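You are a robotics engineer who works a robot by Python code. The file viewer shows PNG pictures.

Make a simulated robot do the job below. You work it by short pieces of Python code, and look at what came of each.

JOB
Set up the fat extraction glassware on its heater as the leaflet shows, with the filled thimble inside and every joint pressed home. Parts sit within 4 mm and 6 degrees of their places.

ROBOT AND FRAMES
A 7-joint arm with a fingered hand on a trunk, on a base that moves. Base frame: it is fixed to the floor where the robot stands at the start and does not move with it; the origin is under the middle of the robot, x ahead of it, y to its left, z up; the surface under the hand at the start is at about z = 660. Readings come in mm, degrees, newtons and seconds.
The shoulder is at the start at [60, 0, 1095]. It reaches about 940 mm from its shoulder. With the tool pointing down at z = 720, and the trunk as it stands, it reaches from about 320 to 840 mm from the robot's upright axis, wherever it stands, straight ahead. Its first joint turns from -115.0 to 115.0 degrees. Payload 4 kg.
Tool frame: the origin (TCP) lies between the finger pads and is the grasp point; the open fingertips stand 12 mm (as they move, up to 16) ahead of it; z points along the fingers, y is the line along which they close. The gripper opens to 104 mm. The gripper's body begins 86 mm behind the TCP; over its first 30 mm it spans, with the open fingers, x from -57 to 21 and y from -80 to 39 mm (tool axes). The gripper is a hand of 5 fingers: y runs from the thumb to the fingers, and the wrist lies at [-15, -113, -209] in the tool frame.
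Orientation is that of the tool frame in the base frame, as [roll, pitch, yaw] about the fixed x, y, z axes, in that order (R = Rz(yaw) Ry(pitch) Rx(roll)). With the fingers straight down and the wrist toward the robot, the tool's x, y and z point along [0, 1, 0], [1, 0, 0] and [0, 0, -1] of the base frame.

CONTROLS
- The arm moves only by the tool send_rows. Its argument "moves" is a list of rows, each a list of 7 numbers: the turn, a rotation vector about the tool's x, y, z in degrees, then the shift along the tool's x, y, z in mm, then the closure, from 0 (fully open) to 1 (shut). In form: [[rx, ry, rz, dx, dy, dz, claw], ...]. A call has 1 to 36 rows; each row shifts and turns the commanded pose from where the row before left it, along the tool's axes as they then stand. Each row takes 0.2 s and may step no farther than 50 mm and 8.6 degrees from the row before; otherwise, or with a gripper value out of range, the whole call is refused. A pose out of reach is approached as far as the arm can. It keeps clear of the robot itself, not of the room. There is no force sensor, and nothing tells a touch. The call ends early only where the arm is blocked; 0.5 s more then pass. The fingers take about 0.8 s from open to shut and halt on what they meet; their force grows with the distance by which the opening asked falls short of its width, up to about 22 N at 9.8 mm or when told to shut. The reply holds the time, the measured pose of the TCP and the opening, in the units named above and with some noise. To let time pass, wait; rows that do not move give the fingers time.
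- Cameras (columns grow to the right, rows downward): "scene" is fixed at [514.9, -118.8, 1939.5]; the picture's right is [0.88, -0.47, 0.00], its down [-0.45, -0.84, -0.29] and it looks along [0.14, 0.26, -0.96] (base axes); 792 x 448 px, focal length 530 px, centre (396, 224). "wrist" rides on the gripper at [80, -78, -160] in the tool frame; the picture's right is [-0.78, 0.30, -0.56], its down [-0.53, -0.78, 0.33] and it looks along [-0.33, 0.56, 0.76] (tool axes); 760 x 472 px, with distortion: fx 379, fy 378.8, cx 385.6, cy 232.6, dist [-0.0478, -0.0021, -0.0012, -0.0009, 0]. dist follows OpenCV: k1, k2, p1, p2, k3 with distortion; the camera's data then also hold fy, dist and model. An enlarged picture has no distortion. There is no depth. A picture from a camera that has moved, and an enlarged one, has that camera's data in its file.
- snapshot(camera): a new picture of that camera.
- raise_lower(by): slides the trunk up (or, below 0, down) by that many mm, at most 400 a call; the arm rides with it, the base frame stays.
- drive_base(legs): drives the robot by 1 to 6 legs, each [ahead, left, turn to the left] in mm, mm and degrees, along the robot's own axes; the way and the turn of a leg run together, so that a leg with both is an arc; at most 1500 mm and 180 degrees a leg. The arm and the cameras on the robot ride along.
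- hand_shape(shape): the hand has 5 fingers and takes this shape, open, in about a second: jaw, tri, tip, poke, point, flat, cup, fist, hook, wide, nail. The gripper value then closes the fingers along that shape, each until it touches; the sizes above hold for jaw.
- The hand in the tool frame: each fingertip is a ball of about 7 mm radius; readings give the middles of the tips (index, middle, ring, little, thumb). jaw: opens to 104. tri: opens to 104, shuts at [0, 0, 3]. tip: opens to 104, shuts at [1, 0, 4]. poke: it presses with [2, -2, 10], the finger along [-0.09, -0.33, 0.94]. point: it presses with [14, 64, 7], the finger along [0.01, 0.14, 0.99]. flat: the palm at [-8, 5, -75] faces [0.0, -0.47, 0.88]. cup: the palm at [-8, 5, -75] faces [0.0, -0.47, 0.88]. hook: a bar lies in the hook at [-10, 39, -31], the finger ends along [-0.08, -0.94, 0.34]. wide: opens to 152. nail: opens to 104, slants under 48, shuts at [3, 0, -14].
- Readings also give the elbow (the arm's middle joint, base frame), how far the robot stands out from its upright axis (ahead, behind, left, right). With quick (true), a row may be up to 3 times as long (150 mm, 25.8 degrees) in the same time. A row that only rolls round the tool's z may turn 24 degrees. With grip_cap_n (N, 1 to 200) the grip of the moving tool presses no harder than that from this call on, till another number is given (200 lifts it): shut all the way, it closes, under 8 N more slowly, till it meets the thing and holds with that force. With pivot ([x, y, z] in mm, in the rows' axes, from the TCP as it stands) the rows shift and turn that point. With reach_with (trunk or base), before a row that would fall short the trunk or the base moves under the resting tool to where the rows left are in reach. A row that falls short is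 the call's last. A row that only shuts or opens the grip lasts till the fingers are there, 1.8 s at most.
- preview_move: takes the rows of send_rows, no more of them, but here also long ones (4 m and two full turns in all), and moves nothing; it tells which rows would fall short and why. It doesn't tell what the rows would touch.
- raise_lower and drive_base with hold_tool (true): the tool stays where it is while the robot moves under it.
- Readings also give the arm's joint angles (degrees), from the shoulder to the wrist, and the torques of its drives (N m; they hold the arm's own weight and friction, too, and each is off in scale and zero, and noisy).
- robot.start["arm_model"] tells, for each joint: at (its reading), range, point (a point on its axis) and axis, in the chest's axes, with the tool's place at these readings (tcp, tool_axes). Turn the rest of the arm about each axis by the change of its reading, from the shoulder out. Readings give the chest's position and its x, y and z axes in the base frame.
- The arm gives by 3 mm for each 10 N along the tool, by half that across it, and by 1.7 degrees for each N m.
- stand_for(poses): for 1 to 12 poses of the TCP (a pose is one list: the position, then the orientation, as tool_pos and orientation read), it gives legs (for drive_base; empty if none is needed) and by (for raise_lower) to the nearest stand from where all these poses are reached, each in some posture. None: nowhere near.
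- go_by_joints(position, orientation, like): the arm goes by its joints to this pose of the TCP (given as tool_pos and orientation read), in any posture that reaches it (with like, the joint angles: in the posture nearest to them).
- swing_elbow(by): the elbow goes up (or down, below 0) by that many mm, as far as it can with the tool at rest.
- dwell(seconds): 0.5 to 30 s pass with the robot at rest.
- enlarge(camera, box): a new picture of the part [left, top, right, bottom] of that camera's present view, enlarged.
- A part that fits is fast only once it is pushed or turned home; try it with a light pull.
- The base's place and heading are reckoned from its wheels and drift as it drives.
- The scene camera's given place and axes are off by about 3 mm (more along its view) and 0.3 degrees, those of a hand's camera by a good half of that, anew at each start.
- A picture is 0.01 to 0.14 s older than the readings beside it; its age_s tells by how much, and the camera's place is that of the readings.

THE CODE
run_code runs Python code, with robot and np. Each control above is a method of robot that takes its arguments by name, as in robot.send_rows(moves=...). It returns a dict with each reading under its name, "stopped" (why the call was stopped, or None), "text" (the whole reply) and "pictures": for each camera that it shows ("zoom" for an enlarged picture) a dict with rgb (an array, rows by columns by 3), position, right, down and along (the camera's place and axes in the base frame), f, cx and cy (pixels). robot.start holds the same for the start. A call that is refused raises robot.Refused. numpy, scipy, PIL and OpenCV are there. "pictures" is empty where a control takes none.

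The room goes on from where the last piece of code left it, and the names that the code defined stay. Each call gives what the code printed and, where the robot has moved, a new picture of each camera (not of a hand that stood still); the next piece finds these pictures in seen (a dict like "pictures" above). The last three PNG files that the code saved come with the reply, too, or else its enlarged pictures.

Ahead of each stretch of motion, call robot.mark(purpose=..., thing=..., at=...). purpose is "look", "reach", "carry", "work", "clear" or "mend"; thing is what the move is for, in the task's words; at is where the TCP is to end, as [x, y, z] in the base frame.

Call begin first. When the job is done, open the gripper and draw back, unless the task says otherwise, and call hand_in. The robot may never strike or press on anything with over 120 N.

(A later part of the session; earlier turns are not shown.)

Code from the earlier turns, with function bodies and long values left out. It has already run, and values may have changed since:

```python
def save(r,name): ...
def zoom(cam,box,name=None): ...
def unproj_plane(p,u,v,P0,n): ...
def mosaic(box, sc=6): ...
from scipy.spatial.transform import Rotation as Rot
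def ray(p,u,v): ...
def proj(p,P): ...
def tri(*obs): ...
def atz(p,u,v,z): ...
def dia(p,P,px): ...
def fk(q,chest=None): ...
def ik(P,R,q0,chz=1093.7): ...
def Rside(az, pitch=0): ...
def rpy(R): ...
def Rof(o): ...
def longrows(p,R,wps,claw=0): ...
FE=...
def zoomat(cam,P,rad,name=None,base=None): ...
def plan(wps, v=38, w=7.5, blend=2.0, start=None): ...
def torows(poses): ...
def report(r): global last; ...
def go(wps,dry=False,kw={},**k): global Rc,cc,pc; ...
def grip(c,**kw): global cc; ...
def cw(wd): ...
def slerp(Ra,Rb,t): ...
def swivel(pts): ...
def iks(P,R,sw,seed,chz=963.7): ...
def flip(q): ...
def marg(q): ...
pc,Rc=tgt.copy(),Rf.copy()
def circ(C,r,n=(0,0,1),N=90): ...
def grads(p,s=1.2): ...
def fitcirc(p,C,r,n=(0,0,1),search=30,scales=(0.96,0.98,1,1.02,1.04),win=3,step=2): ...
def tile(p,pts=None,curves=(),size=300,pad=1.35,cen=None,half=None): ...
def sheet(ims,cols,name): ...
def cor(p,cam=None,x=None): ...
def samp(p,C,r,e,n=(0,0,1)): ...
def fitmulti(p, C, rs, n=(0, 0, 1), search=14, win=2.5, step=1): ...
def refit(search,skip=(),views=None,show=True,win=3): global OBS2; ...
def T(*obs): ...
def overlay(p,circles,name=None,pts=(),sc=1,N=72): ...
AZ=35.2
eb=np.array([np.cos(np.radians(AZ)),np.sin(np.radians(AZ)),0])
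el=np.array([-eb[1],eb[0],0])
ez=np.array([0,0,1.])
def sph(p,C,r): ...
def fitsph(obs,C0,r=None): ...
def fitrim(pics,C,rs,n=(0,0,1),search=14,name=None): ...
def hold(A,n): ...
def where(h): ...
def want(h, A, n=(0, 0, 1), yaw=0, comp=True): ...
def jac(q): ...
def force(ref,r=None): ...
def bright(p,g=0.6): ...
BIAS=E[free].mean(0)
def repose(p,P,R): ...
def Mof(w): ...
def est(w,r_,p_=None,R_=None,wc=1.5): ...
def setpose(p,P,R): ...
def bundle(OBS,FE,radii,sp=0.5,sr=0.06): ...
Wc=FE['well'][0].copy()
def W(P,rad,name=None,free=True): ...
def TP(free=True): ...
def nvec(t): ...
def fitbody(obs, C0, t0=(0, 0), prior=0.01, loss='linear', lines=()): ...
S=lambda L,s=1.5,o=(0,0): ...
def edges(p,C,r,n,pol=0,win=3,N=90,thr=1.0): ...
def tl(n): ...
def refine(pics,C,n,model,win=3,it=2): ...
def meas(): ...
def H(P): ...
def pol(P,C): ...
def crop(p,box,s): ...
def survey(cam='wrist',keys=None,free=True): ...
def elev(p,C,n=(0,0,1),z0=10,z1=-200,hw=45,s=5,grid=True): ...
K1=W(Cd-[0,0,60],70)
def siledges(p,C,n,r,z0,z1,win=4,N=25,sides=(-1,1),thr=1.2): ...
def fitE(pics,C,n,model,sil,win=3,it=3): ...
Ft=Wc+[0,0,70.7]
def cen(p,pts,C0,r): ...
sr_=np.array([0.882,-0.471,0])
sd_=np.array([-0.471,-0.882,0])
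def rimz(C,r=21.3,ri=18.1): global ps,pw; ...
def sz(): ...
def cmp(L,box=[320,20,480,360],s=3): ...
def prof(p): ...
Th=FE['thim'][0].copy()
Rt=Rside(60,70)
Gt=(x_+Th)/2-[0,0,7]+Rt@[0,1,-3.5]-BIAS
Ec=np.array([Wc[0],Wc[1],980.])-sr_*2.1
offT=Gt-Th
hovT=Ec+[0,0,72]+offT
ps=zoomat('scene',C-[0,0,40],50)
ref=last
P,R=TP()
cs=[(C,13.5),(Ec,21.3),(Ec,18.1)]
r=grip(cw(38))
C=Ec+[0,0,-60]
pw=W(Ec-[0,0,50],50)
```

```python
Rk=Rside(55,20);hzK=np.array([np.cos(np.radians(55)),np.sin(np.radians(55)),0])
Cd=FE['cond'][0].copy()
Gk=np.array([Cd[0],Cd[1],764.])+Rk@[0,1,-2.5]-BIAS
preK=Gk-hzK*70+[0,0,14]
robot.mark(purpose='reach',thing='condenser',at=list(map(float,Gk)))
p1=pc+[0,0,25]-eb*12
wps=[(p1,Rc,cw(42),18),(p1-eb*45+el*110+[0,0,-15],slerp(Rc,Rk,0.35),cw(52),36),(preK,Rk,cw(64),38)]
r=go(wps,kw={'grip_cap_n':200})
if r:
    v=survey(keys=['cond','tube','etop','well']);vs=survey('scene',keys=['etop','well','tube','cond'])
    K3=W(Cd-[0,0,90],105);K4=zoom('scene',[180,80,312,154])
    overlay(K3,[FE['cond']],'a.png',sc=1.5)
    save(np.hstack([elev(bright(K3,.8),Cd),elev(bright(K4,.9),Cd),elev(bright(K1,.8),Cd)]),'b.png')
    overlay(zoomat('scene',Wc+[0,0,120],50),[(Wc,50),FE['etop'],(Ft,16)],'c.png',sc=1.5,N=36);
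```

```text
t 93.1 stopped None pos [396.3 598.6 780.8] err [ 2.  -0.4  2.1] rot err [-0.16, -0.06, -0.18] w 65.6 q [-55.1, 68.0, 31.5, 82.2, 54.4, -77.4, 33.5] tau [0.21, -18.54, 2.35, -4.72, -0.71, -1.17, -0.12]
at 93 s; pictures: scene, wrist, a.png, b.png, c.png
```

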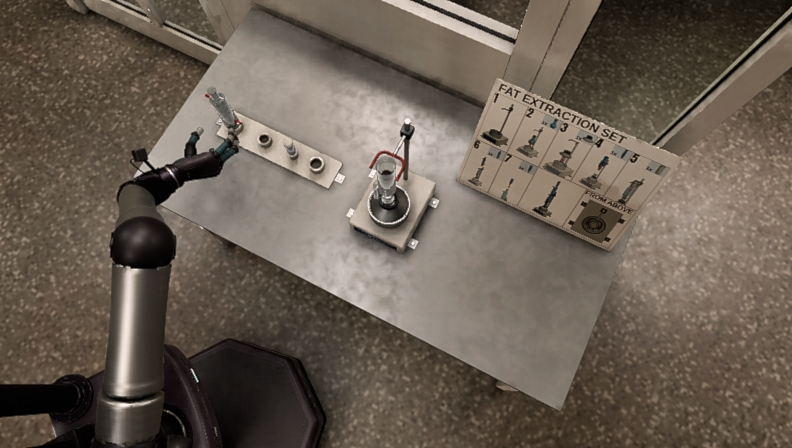

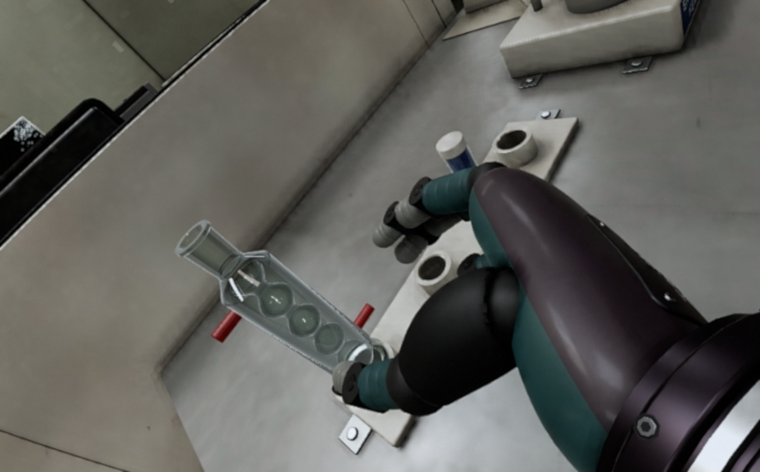

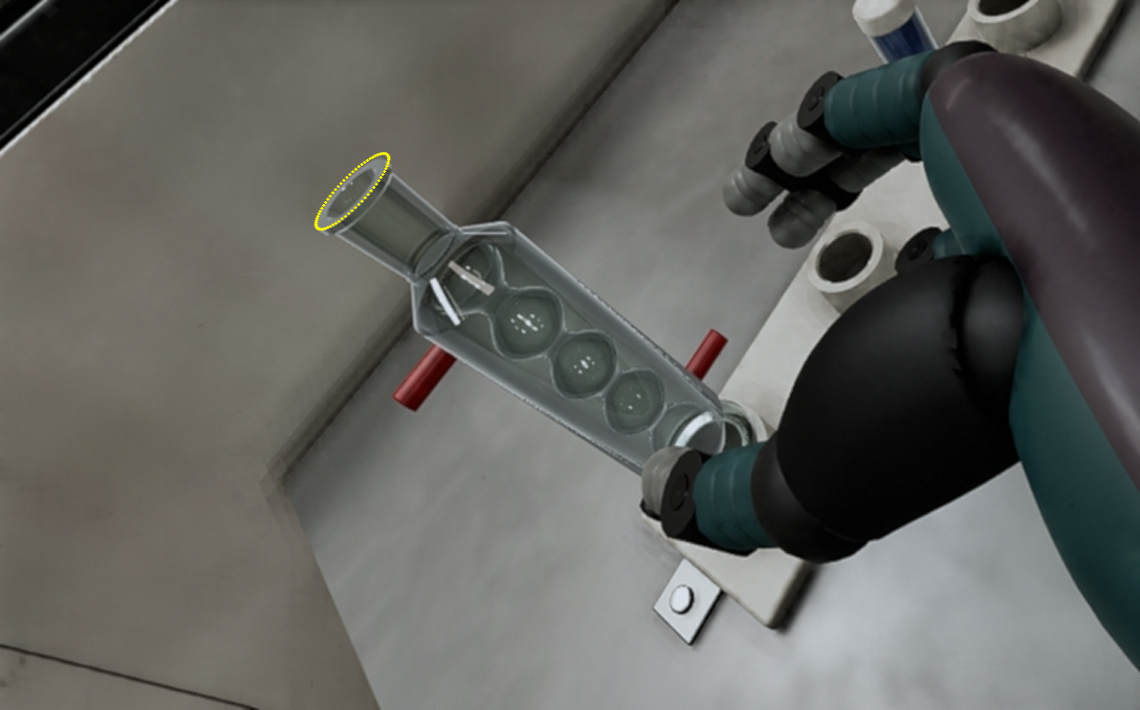

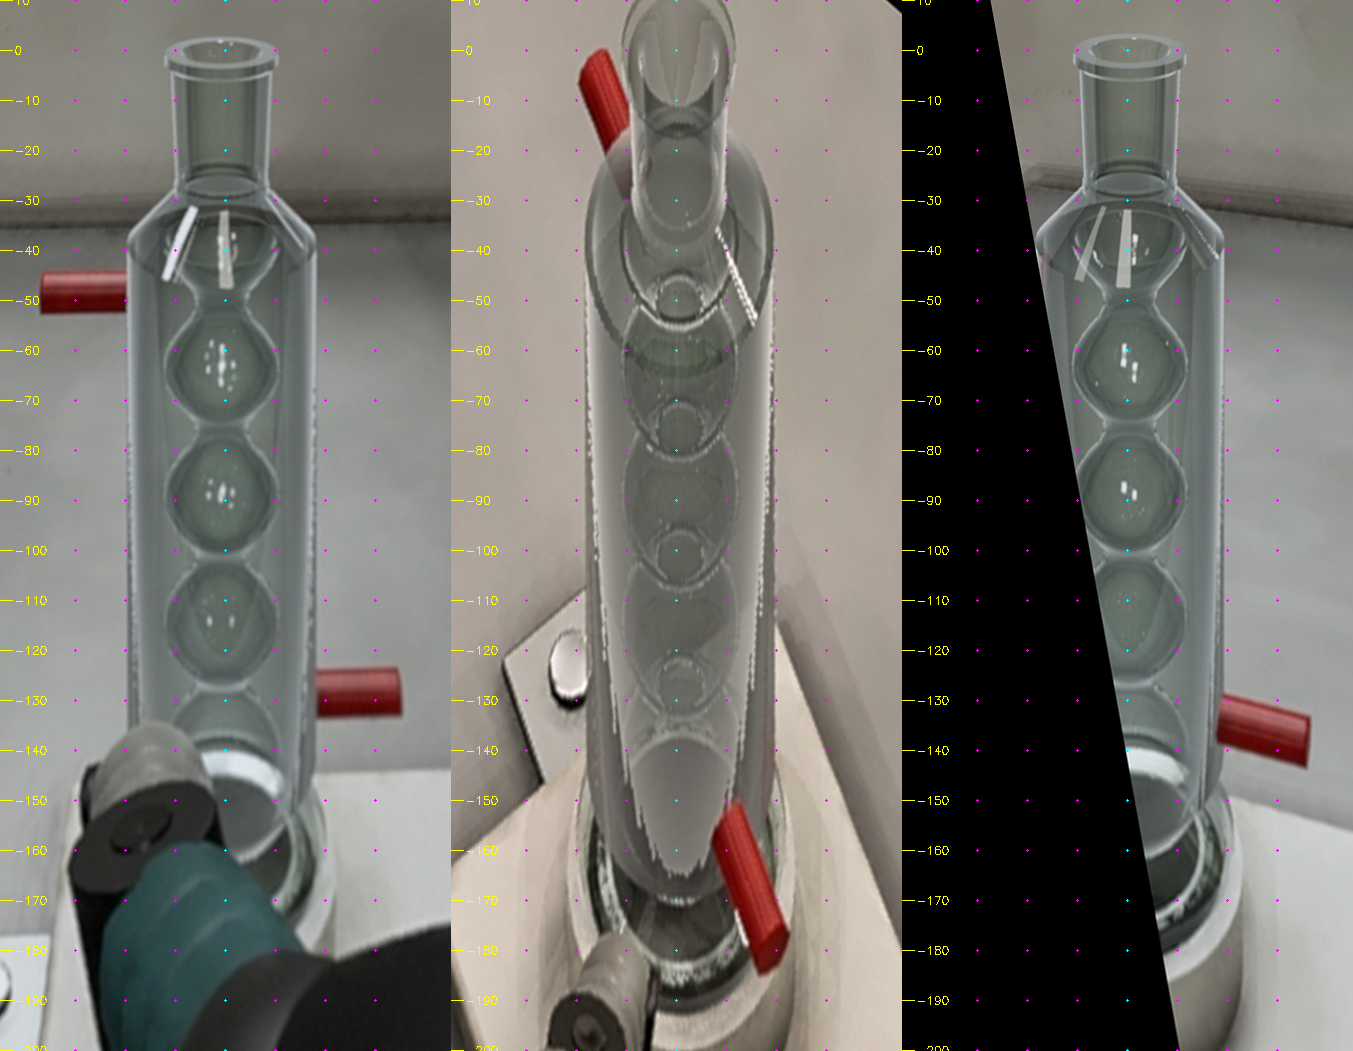

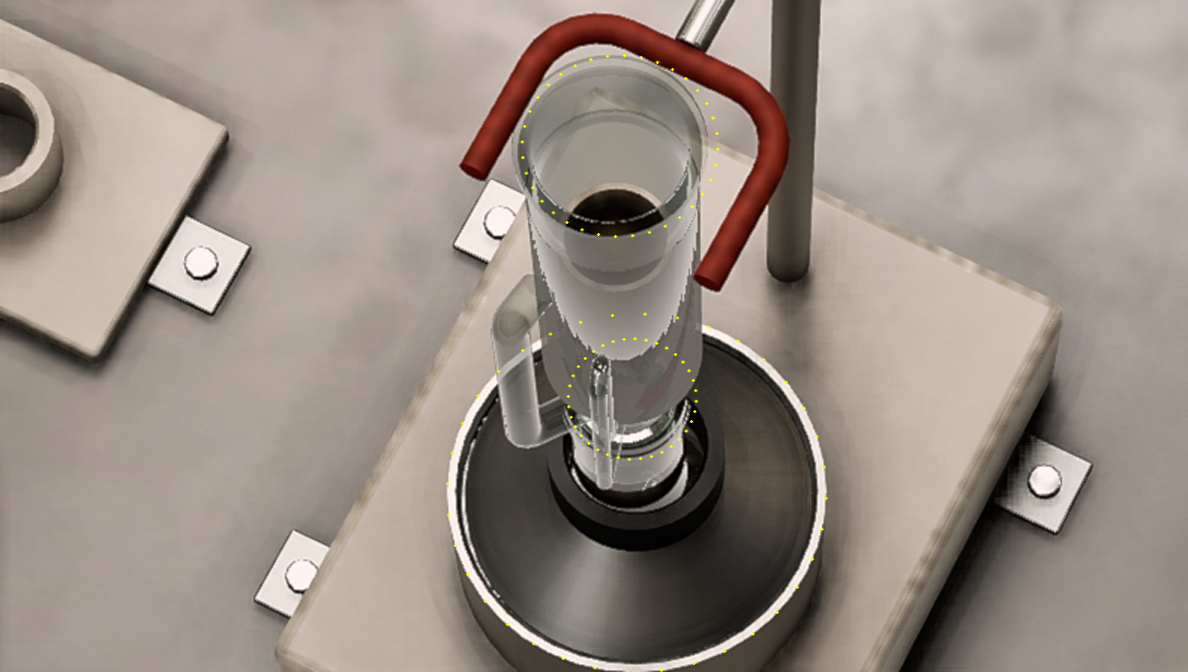

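```python
U,res=T((K3,*S([(404,402)])[0]),(K4,153,94));L,res2=T((K3,*S([(719,334)])[0]),(K4,366,262))
print(pol(U,Cd),res,pol(L,Cd),res2,'line',np.degrees(np.arctan2(*(U-L)[1::-1]))-AZ)
Cd2,n=fitE([K3,K4],Cd,ez,[(11.3,0,0)],[(K3,18.8,-55,-125),(K4,18.8,-55,-125)],win=4)
Gk=np.array([*(Cd2-n*87)[:2],764.])+Rk@[0,1,-2.5]-BIAS;print(Gk)
r=go([(Gk-hzK*25+[0,0,3],Rk,cw(62),22),(Gk,Rk,cw(60),12)],blend=1.5)
overlay(W(Cd-[0,0,55],80),[FE['cond'],(Cd-[0,0,87],18.8)],'b.png',sc=1.3);overlay(zoomat('scene',Gk,50),[FE['cond'],(Cd-[0,0,87],18.8)],'c.png',sc=1.3);
```

```text
(36.1, 90.0, 803.5) [0.1, 0.1] (35.8, 272.9, 720.3) [0.4, 0.4] line 91.44280207270307
C [436.  658.8 850.8] tilt [-0.22, -0.11] sd [0.1, 0.11, 0.08, 0.07, 0.11] res 0.67 5.0
C [436.1 658.9 850.7] tilt [-0.22, -0.12] sd [0.09, 0.11, 0.08, 0.07, 0.12] res 0.83 4.7
C [436.2 658.9 850.7] tilt [-0.21, -0.1] sd [0.1, 0.11, 0.08, 0.07, 0.12] res 0.81 4.6
[435.  657.4 764.7]
t 94.7 stopped None pos [438.4 656.6 765.4] err [ 3.4 -0.8  0.7] rot err [-0.2, 0.06, -0.19] w 60.7 q [-57.3, 76.3, 30.6, 63.0, 54.6, -70.4, 24.7] tau [-0.07, -20.49, 2.21, -5.23, -0.85, -0.8, -0.13]
at 95 s; pictures: scene, wrist, b.png, c.png
```

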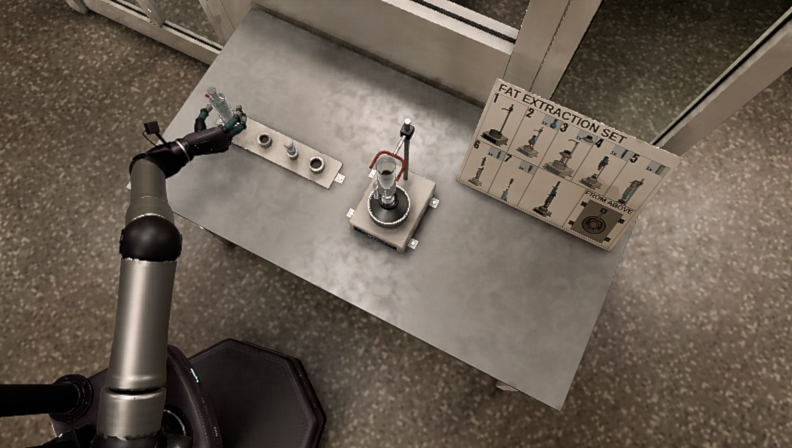

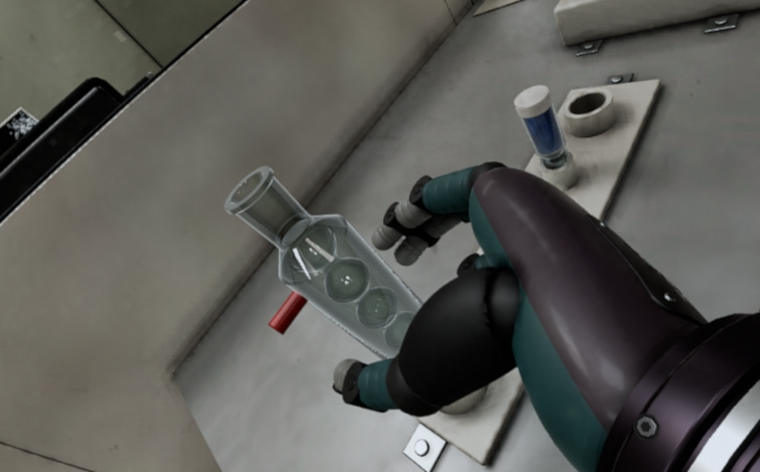

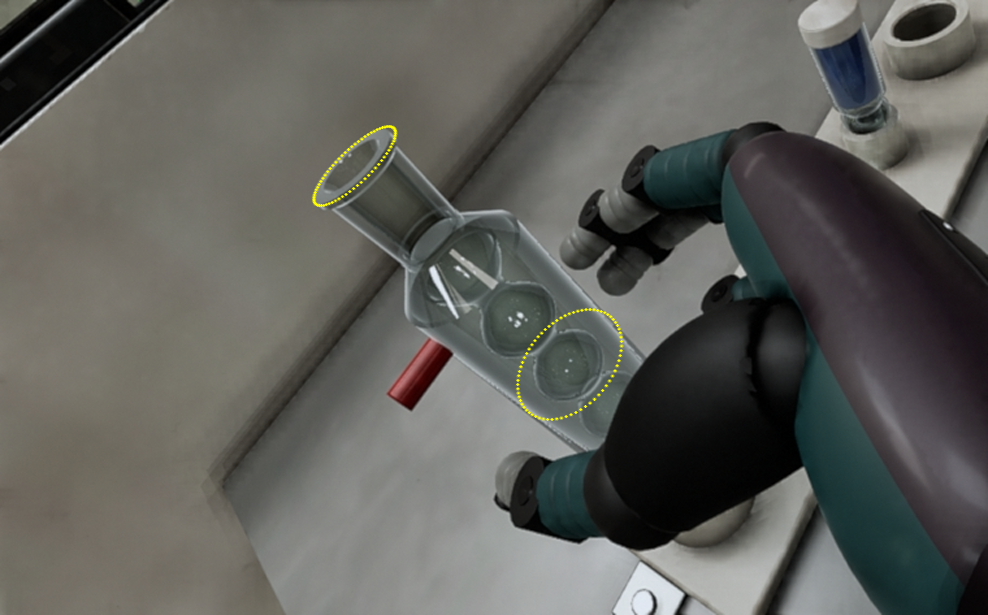

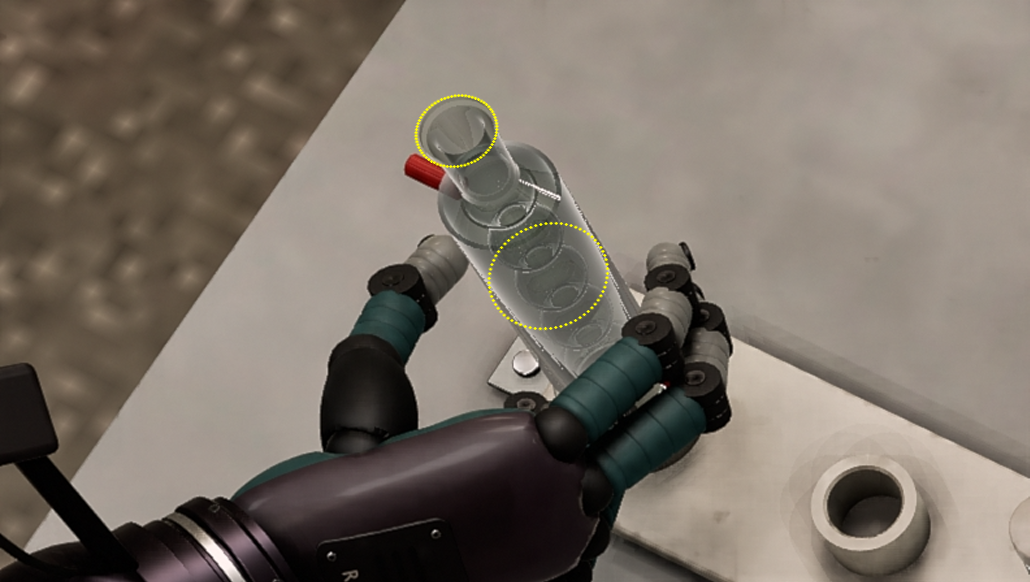

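```python
r=grip(1.0)
offK=Gk-Cd2
Rk2=Rot.from_euler('z',-1.3,degrees=True).as_matrix()@Rk
hovK=Ec+[0,0,195]+offK
robot.mark(purpose='carry',thing='condenser',at=list(map(float,Ec+[0,0,161]+offK)))
r=go([(Gk+[0,0,30],Rk,1,12),(Gk+[0,0,65],Rk,1,24),(hovK+el*170-eb*5+[0,0,-40],Rk2,1,36),(hovK+el*70+[0,0,8],Rk2,1,32),(hovK,Rk2,1,18)])
print(r['fingertips'])
C=Ec+[0,0,195]
pw=W(C-[0,0,45],60);ps=zoomat('scene',C-[0,0,95],50)
cs=[(C,11.3),(C-[0,0,39],18.8),(C-[0,0,141],18.8),(C-[0,0,186],16),(Ec,21.3)]
overlay(pw,cs,'a.png',sc=1.5,N=48);overlay(ps,cs,'b.png',sc=1.5,N=48);
```

```text
t 96.9 stopped None pos [437.9 656.8 764.9] err [ 2.9 -0.6  0.2] rot err [-0.14, 0.14, -0.11] w 29.0 q [-57.4, 76.3, 30.6, 63.1, 54.6, -70.3, 24.7] tau [0.92, -21.55, 2.23, -5.37, -0.98, -1.05, -0.07]
[[8.4, 20.7, 4.4], [-8.0, 21.7, 4.3], [-24.8, -8.3, -61.7], [-35.6, -7.7, -66.7], [0.4, -24.7, 3.0]]
t 102.3 stopped None pos [ 684.8  252.  1088.2] err [ 0.9 -1.2 -0.8] rot err [-0.16, 0.29, -0.12] w 29.0 q [2.6, 22.9, 30.1, 93.8, 53.9, -16.6, 16.8] tau [0.97, -13.32, 1.79, -8.84, -0.41, -0.87, 0.01]
[[8.4, 20.7, 4.4], [-10.5, 21.2, 4.0], [-24.8, -4.4, -65.9], [-36.8, -6.3, -70.8], [0.4, -24.7, 3.0]]
at 102 s; pictures: scene, wrist, a.png, b.png
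```

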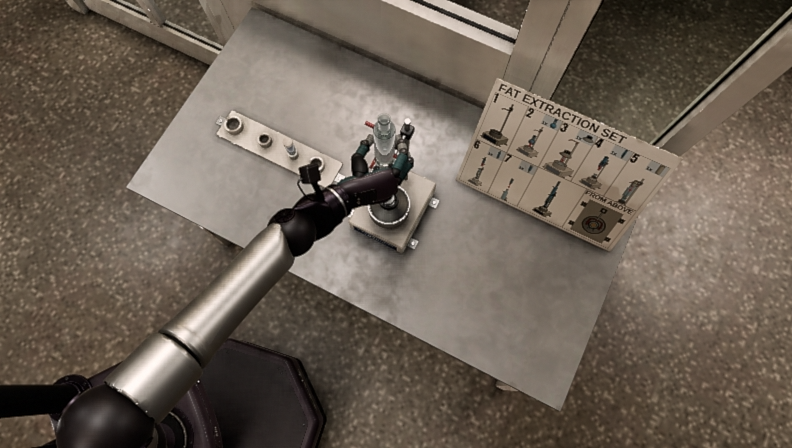

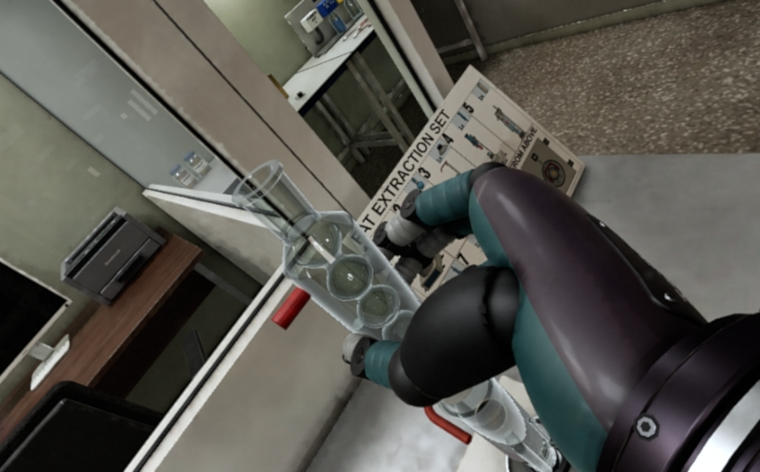

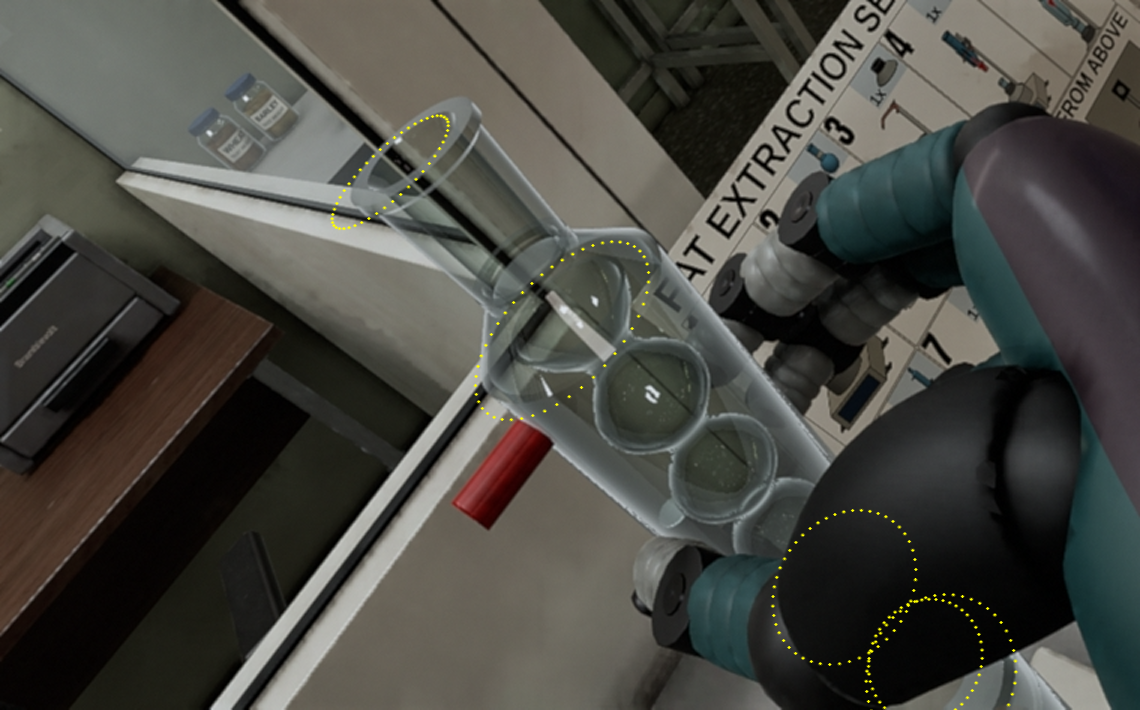

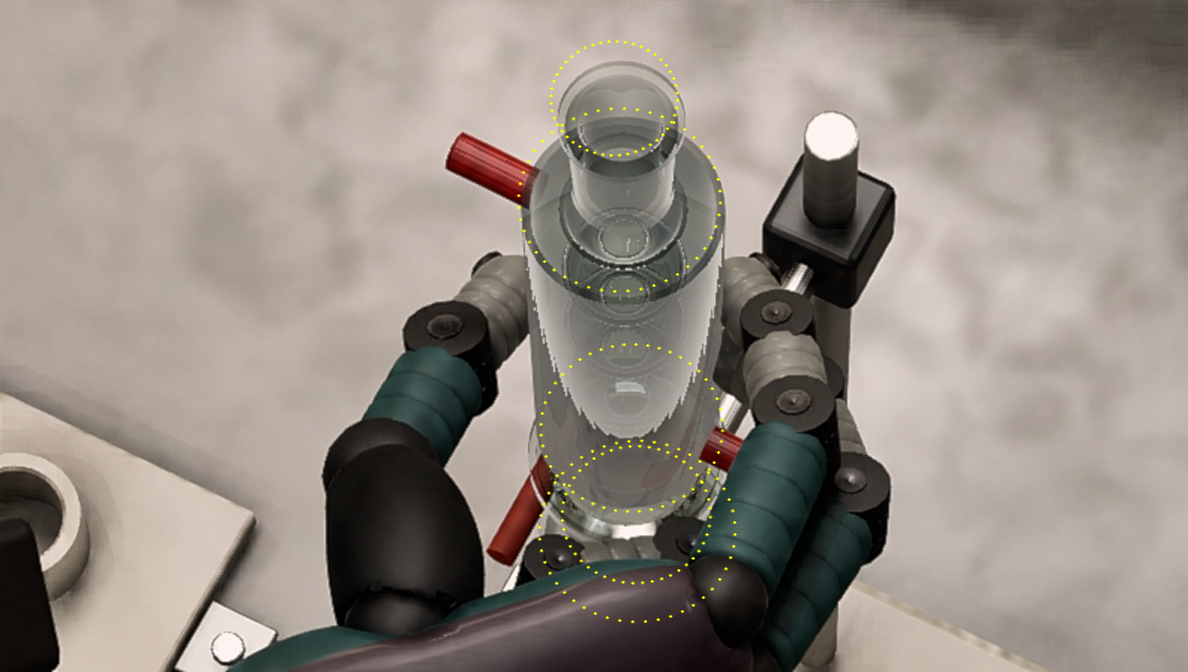

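```python
C0=C+sr_*1.2+sd_*3.8;n0=(C0-(C-[0,0,87]));n0/=np.linalg.norm(n0)
MK=[(11.3,0,0),(8.3,0,0)]
C1,n1=fitE([pw,ps],C0,n0,MK[:1],[(pw,18.8,-55,-85),(ps,18.8,-45,-135)],win=4,it=3)
def showK(C1,n1,extra=()):
    cs=[(C1,11.3,n1),(C1-n1*39,18.8,n1),(C1-n1*141,18.8,n1),(C1-n1*159,20.3,n1),(C1-n1*186,16,n1),*extra]
    overlay(pw,cs,'a.png',sc=1.5,N=48)
    save(np.hstack([overlay(ps,cs,sc=3.5,N=36)[50:1450,1030:1830],crop(ps,[295,14,524,414],3.5)[:1400,:800]]),'b.png')
showK(C1,n1);print(H(C1-n1*186),H(Ec))
```

```text
C [ 684.2  250.2 1175.6] tilt [-0.07, -2.13] sd [0.08, 0.08, 0.08, 0.08, 0.13] res 0.68 7.0
C [ 684.2  250.  1175.7] tilt [0.06, -1.88] sd [0.07, 0.06, 0.06, 0.07, 0.1] res 0.72 5.6
C [ 684.2  250.  1175.8] tilt [0.02, -1.94] sd [0.07, 0.06, 0.05, 0.07, 0.09] res 0.55 4.6
[ -0.7   3.7 989.9] [ -0.9   1.9 980. ]
at 102 s; pictures: a.png, b.png
```

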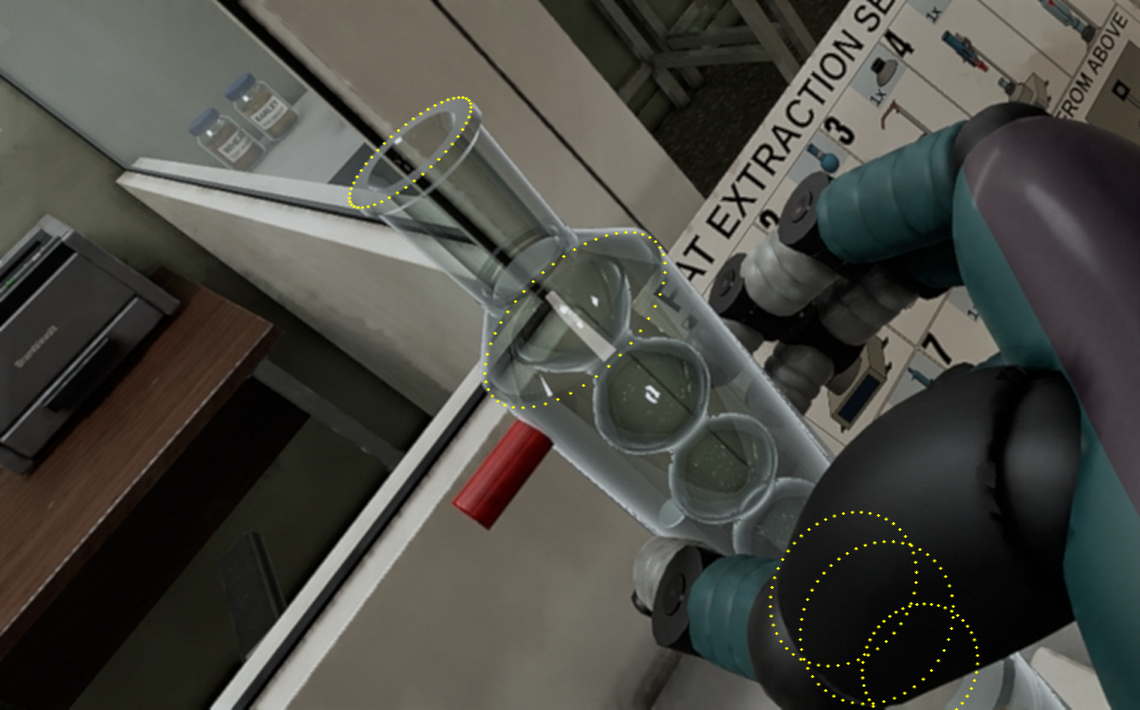

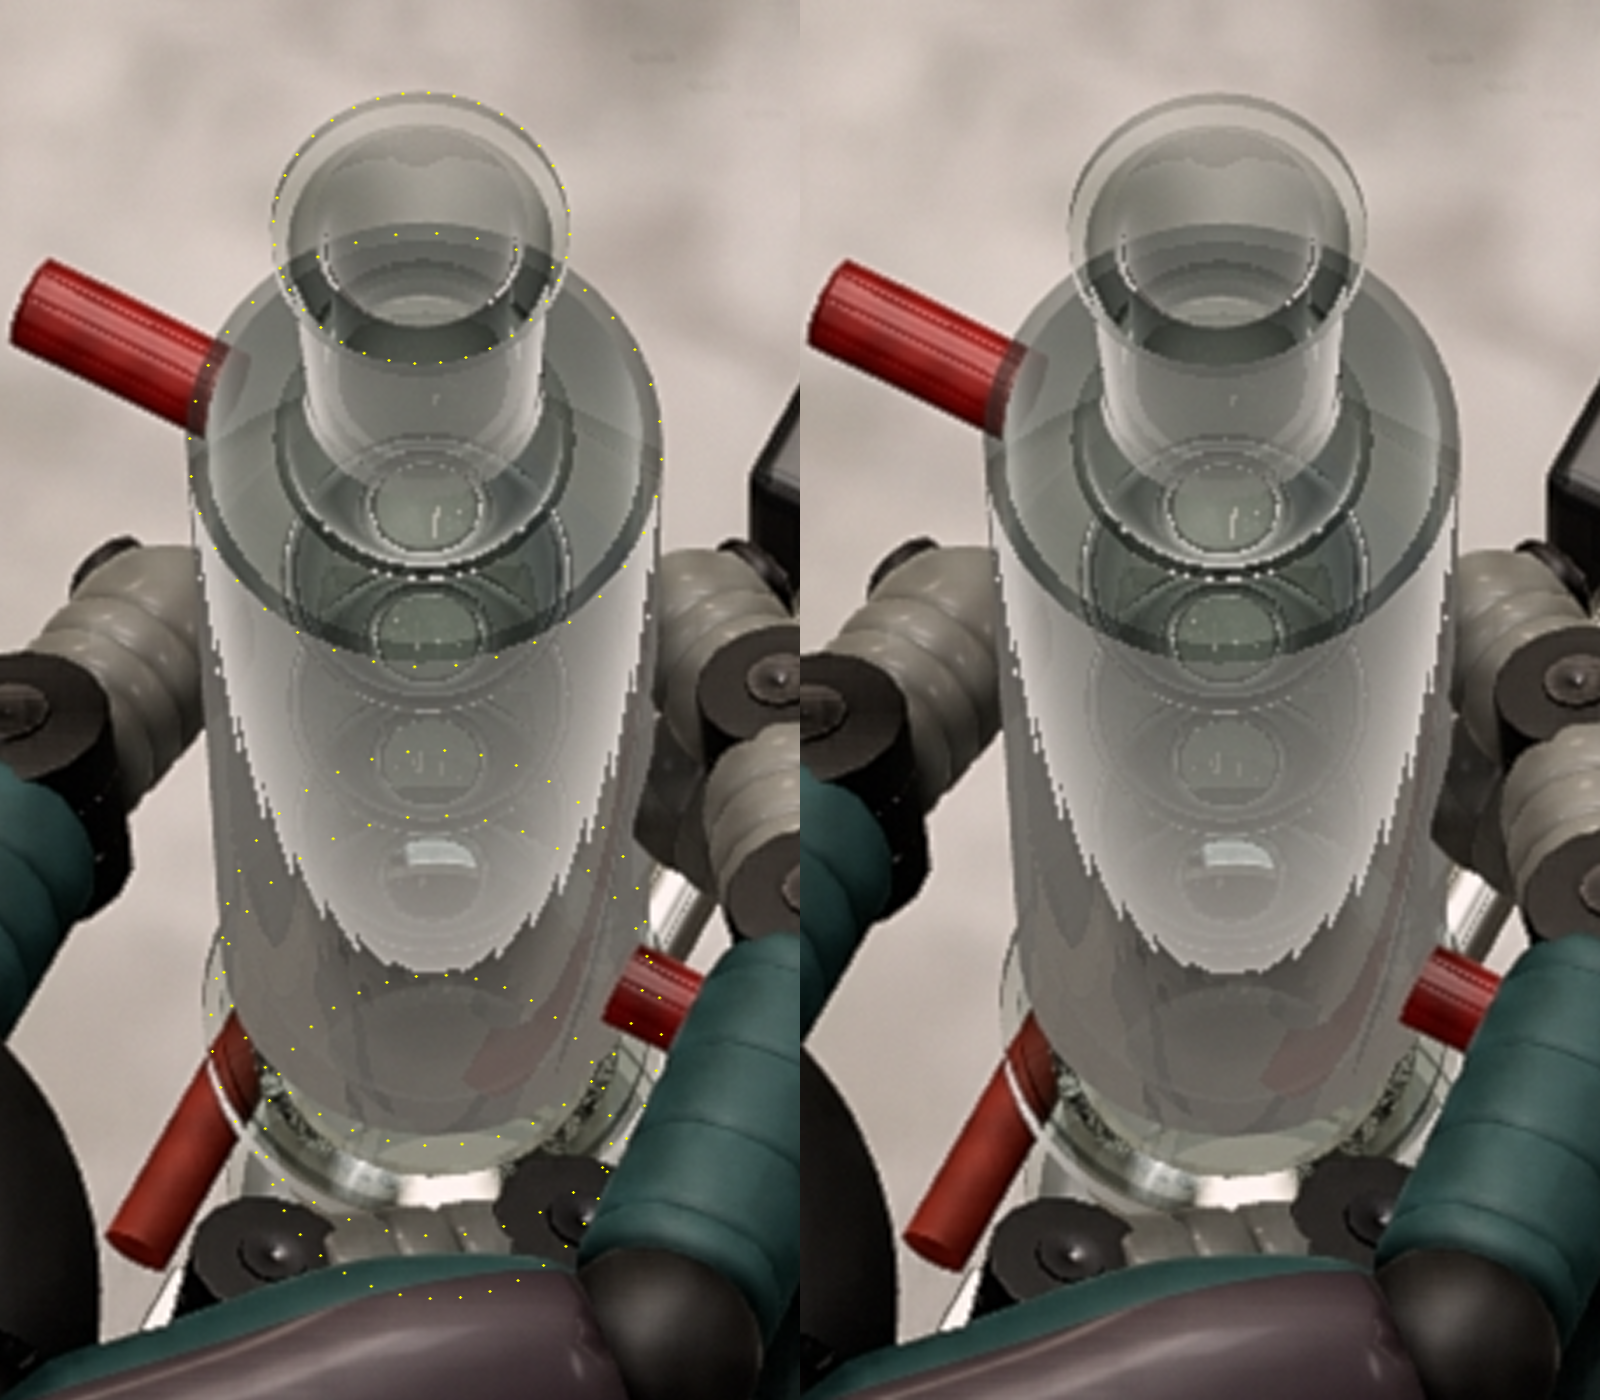

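```python
save(np.hstack([crop(K4,[150,30,350,300],4),]),'a.png')
def axz(p,u,v,C,n):
    o,d=ray(cor(p),u,v);A=np.c_[n,-d];t=np.linalg.lstsq(A,o-C,rcond=None)[0];return round(float(t[0]),1),round(float(np.linalg.norm(A@t-(o-C))),2)
print([axz(ps,*u,C1,n1) for u in S([(425,510),(428,638),(432,762),(435,880)],3.5,(1030,50))])
print([axz(pw,*u,C1,n1) for u in S([(651,394),(722,468)])])
print([axz(K3,*u,Cd2,ez) for u in S([(528,322),(584,364),(634,401)])])
```

```text
[(-50.5, 0.11), (-75.3, 0.06), (-100.7, 0.09), (-126.1, 0.16)]
[(-62.8, 0.03), (-88.5, 0.38)]
[(-62.9, 0.01), (-88.4, 0.21), (-114.0, 0.3)]
at 102 s; pictures: a.png
```

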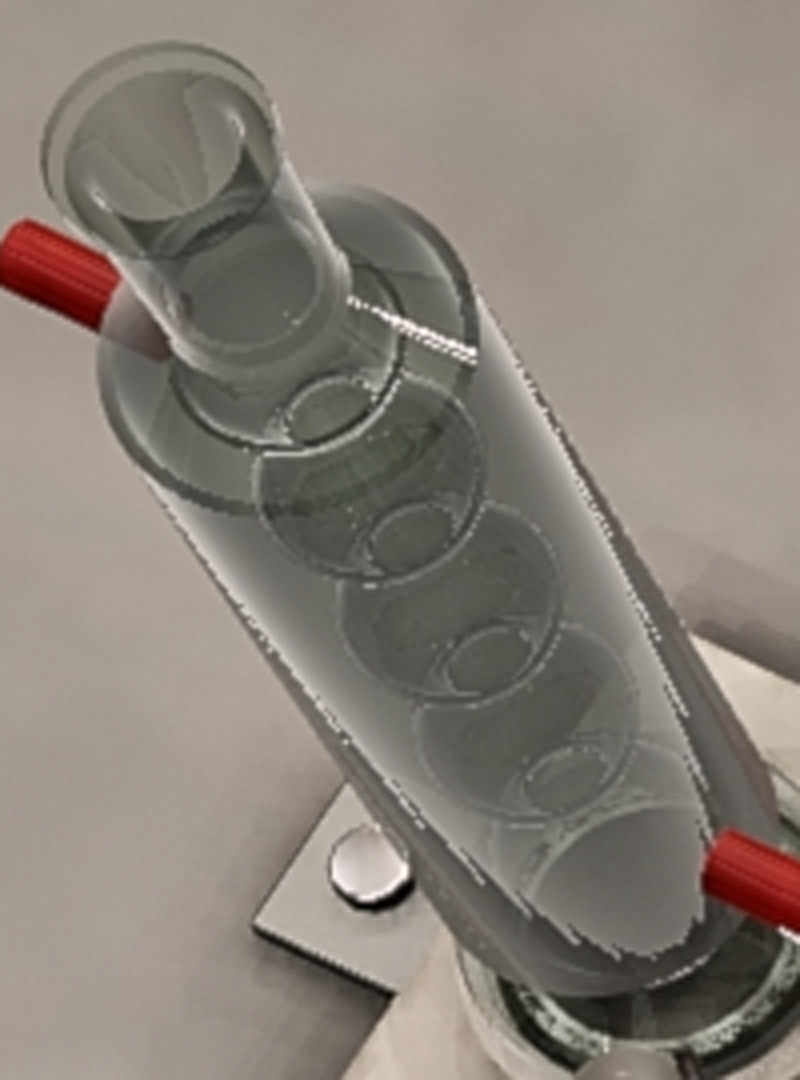

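```python
def nozyaw(ps,uv,C,n):
    o,d=ray(cor(ps),*uv);P0=C-n*47.5;X=o+d*((P0-o)@n)/(d@n);return pol(X,P0)
ny=nozyaw(ps,S([(30,303)],3.5,(1030,50))[0],C1,n1);print(ny,'rack',nozyaw(K4,(153,94),Cd2,ez))
hK=hold(C1-n1*186,n1)
P,R=want(hK,Ec+[0,0,3.5],yaw=float(np.clip(90-ny[1],-4,4)))
r=go([(P,R,1,5)],w=1.5,blend=1)
A,t=where(hK);n=nvec(t);C=A+n*186;print(H(A),t)
pw=W(C-[0,0,45],60);ps=zoomat('scene',C-[0,0,95],50)
C1,n1=fitE([pw,ps],C,n,MK[:1],[(pw,18.8,-55,-85),(ps,18.8,-45,-135)],win=4,it=3)
showK(C1,n1,[(Ec,21.3)]);print(H(C1-n1*186),H(Ec))
overlay(bright(W(Ec,40),.8),[(Ec,21.3),(C1-n1*186,15.8,n1)],'c.png',N=36);
```

```text
(36.1, 89.8, 1129.3) rack (35.6, 91.1, 803.2)
t 103.4 stopped None pos [ 686.7  254.3 1082.4] err [ 2.  -0.6 -0.3] rot err [-0.25, 0.02, 0.03] w 29.0 q [1.5, 23.3, 29.2, 93.8, 54.0, -16.9, 14.8] tau [0.05, -14.16, 1.34, -8.86, -0.29, -0.87, -0.08]
[ -0.6   1.7 983.6] [-0.2  0.1]
C [ 684.6  254.9 1169.6] tilt [-0.21, 0.09] sd [0.07, 0.07, 0.05, 0.06, 0.1] res 0.64 4.6
C [ 684.6  255.  1169.7] tilt [-0.22, 0.14] sd [0.07, 0.07, 0.05, 0.07, 0.1] res 0.67 4.3
C [ 684.5  255.  1169.7] tilt [-0.2, 0.2] sd [0.08, 0.07, 0.06, 0.07, 0.11] res 0.68 4.3
[ -1.    1.5 983.7] [ -0.9   1.9 980. ]
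at 103 s; pictures: scene, wrist, a.png, b.png, c.png
```

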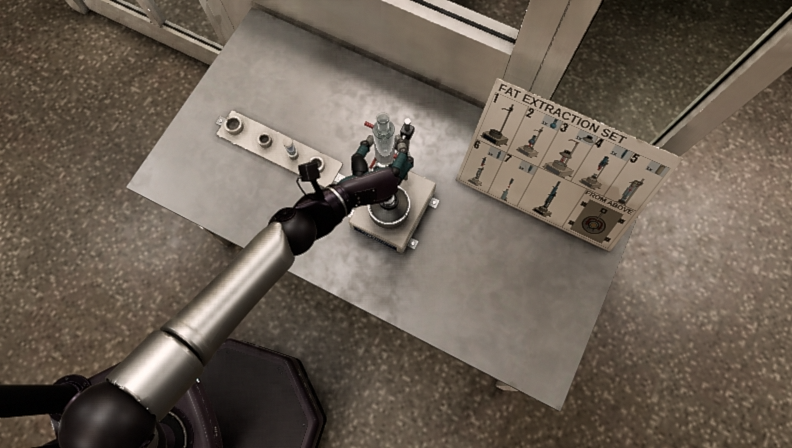

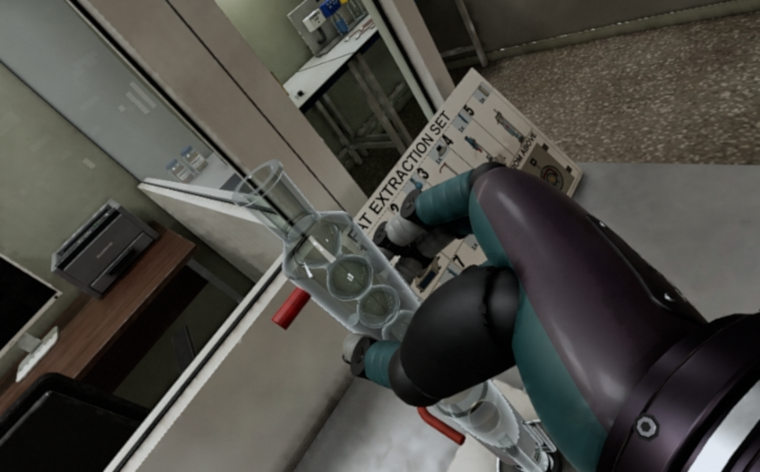

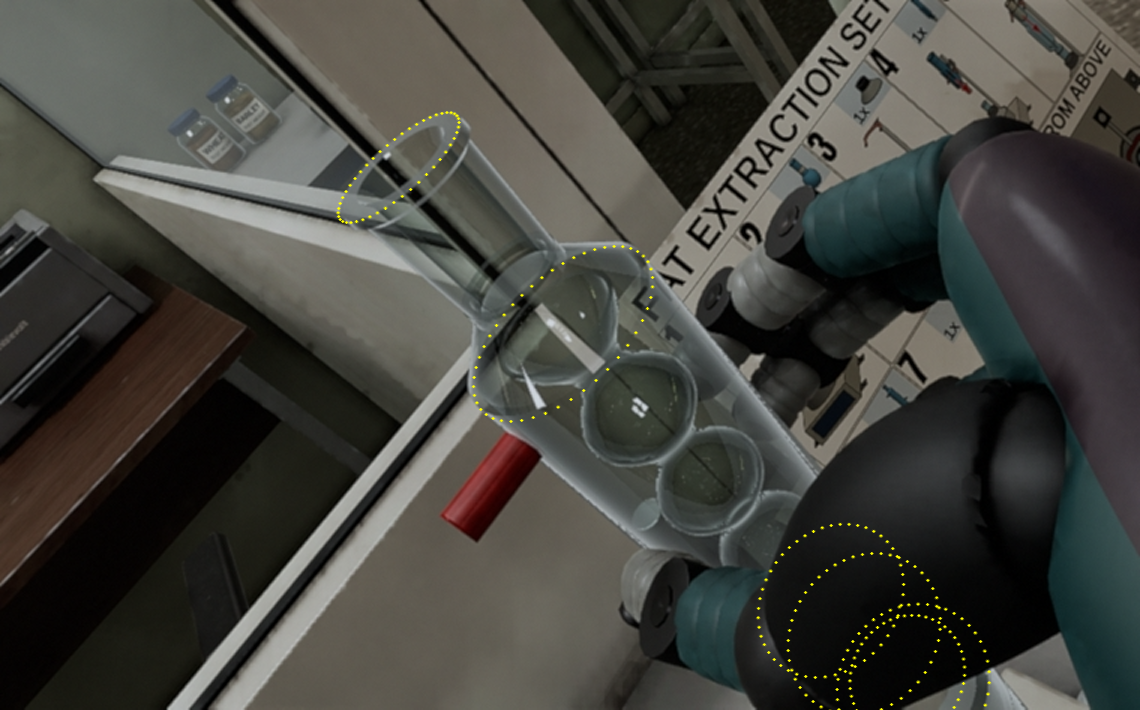

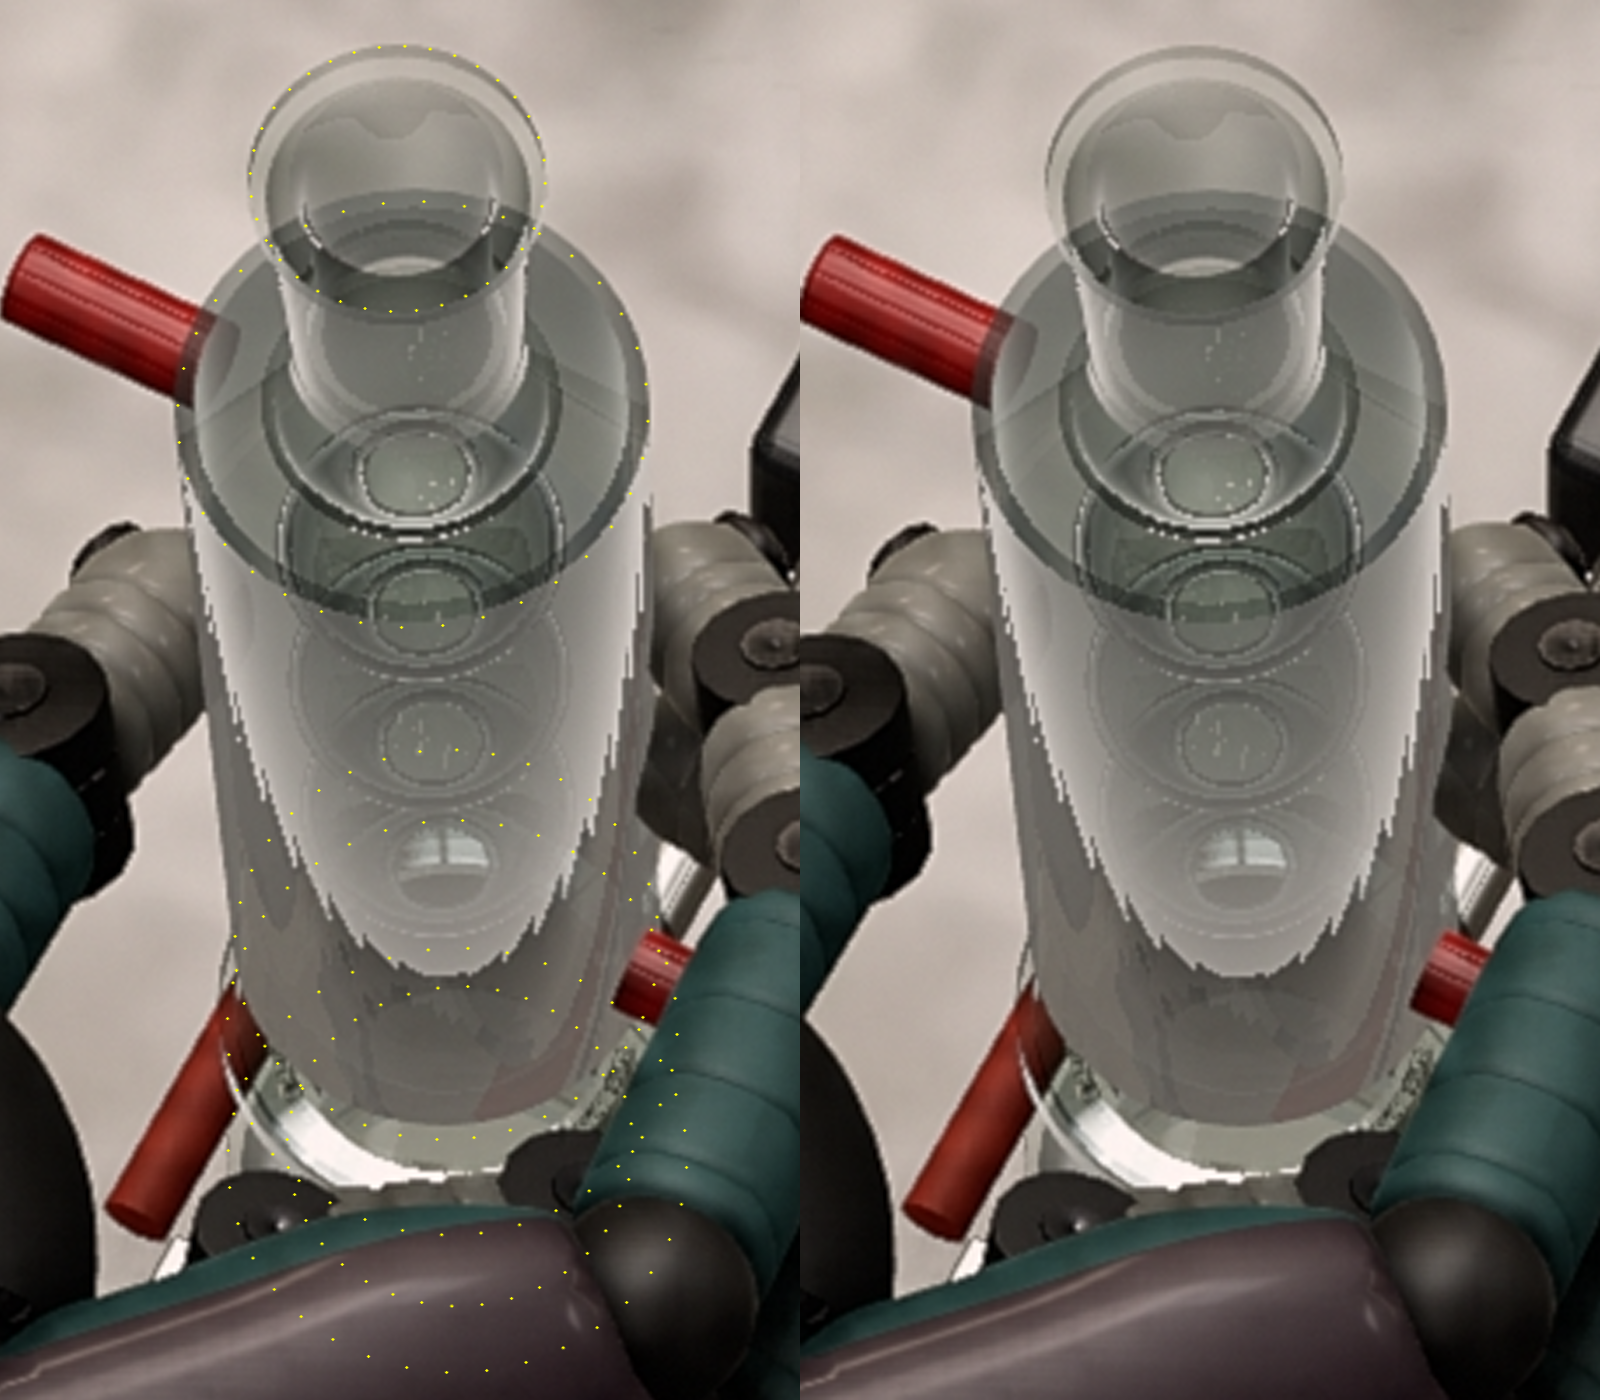

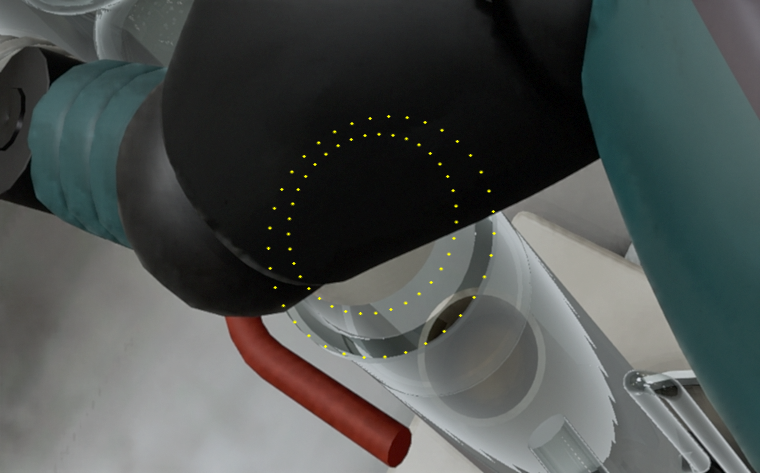

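```python
hK=hold(C1-n1*186,n1);ref=last
r=go([(pc+[0.2,0.2,-23],None,1,6)],blend=1.5)
FREE=False
A,t=where(hK);print(H(A),t,force(ref),r['fingertips'])
def szK(): return zoom('scene',[323,122,455,196])
k0=szK()
C=A+ez*186
pw=W(C-[0,0,45],60,free=False);ps=zoomat('scene',C-[0,0,95],50)
C1,n1=fitE([pw,ps],C,nvec(t),MK[:1],[(pw,18.8,-55,-85),(ps,18.8,-45,-135)],win=5,it=3)
showK(C1,n1,[(Ec,21.3)])
overlay(bright(W(Ec-[0,0,10],40,free=False),.8),[(Ec,21.3),(C1-n1*186,15.3,n1)],'c.png',N=36);
```

```text
t 104.9 stopped None pos [ 685.8  254.6 1061.8] err [ 0.9 -0.5  2.1] rot err [-0.31, -0.08, -0.05] w 29.0 q [3.9, 25.6, 32.4, 95.5, 46.9, -20.0, 20.3] tau [0.86, -13.33, 2.06, -8.14, -0.42, -1.19, -0.01]
[ -0.6   1.5 963. ] [-0.3  0.3] [-0.3  0.5  0. ] [[8.5, 20.1, 3.4], [-8.7, 20.9, 4.6], [-24.8, -4.4, -65.9], [-36.8, -6.3, -70.8], [0.4, -24.7, 3.0]]
C [ 685.7  255.6 1148.4] tilt [0.03, 0.13] sd [0.1, 0.14, 0.07, 0.09, 0.13] res 1.26 10.4
C [ 685.5  256.2 1148.1] tilt [-0.05, 0.53] sd [0.11, 0.09, 0.08, 0.09, 0.1] res 1.17 8.9
C [ 685.4  256.6 1148.1] tilt [-0.07, 0.91] sd [0.11, 0.08, 0.11, 0.09, 0.09] res 1.29 6.6
at 105 s; pictures: scene, wrist, a.png, b.png, c.png
```

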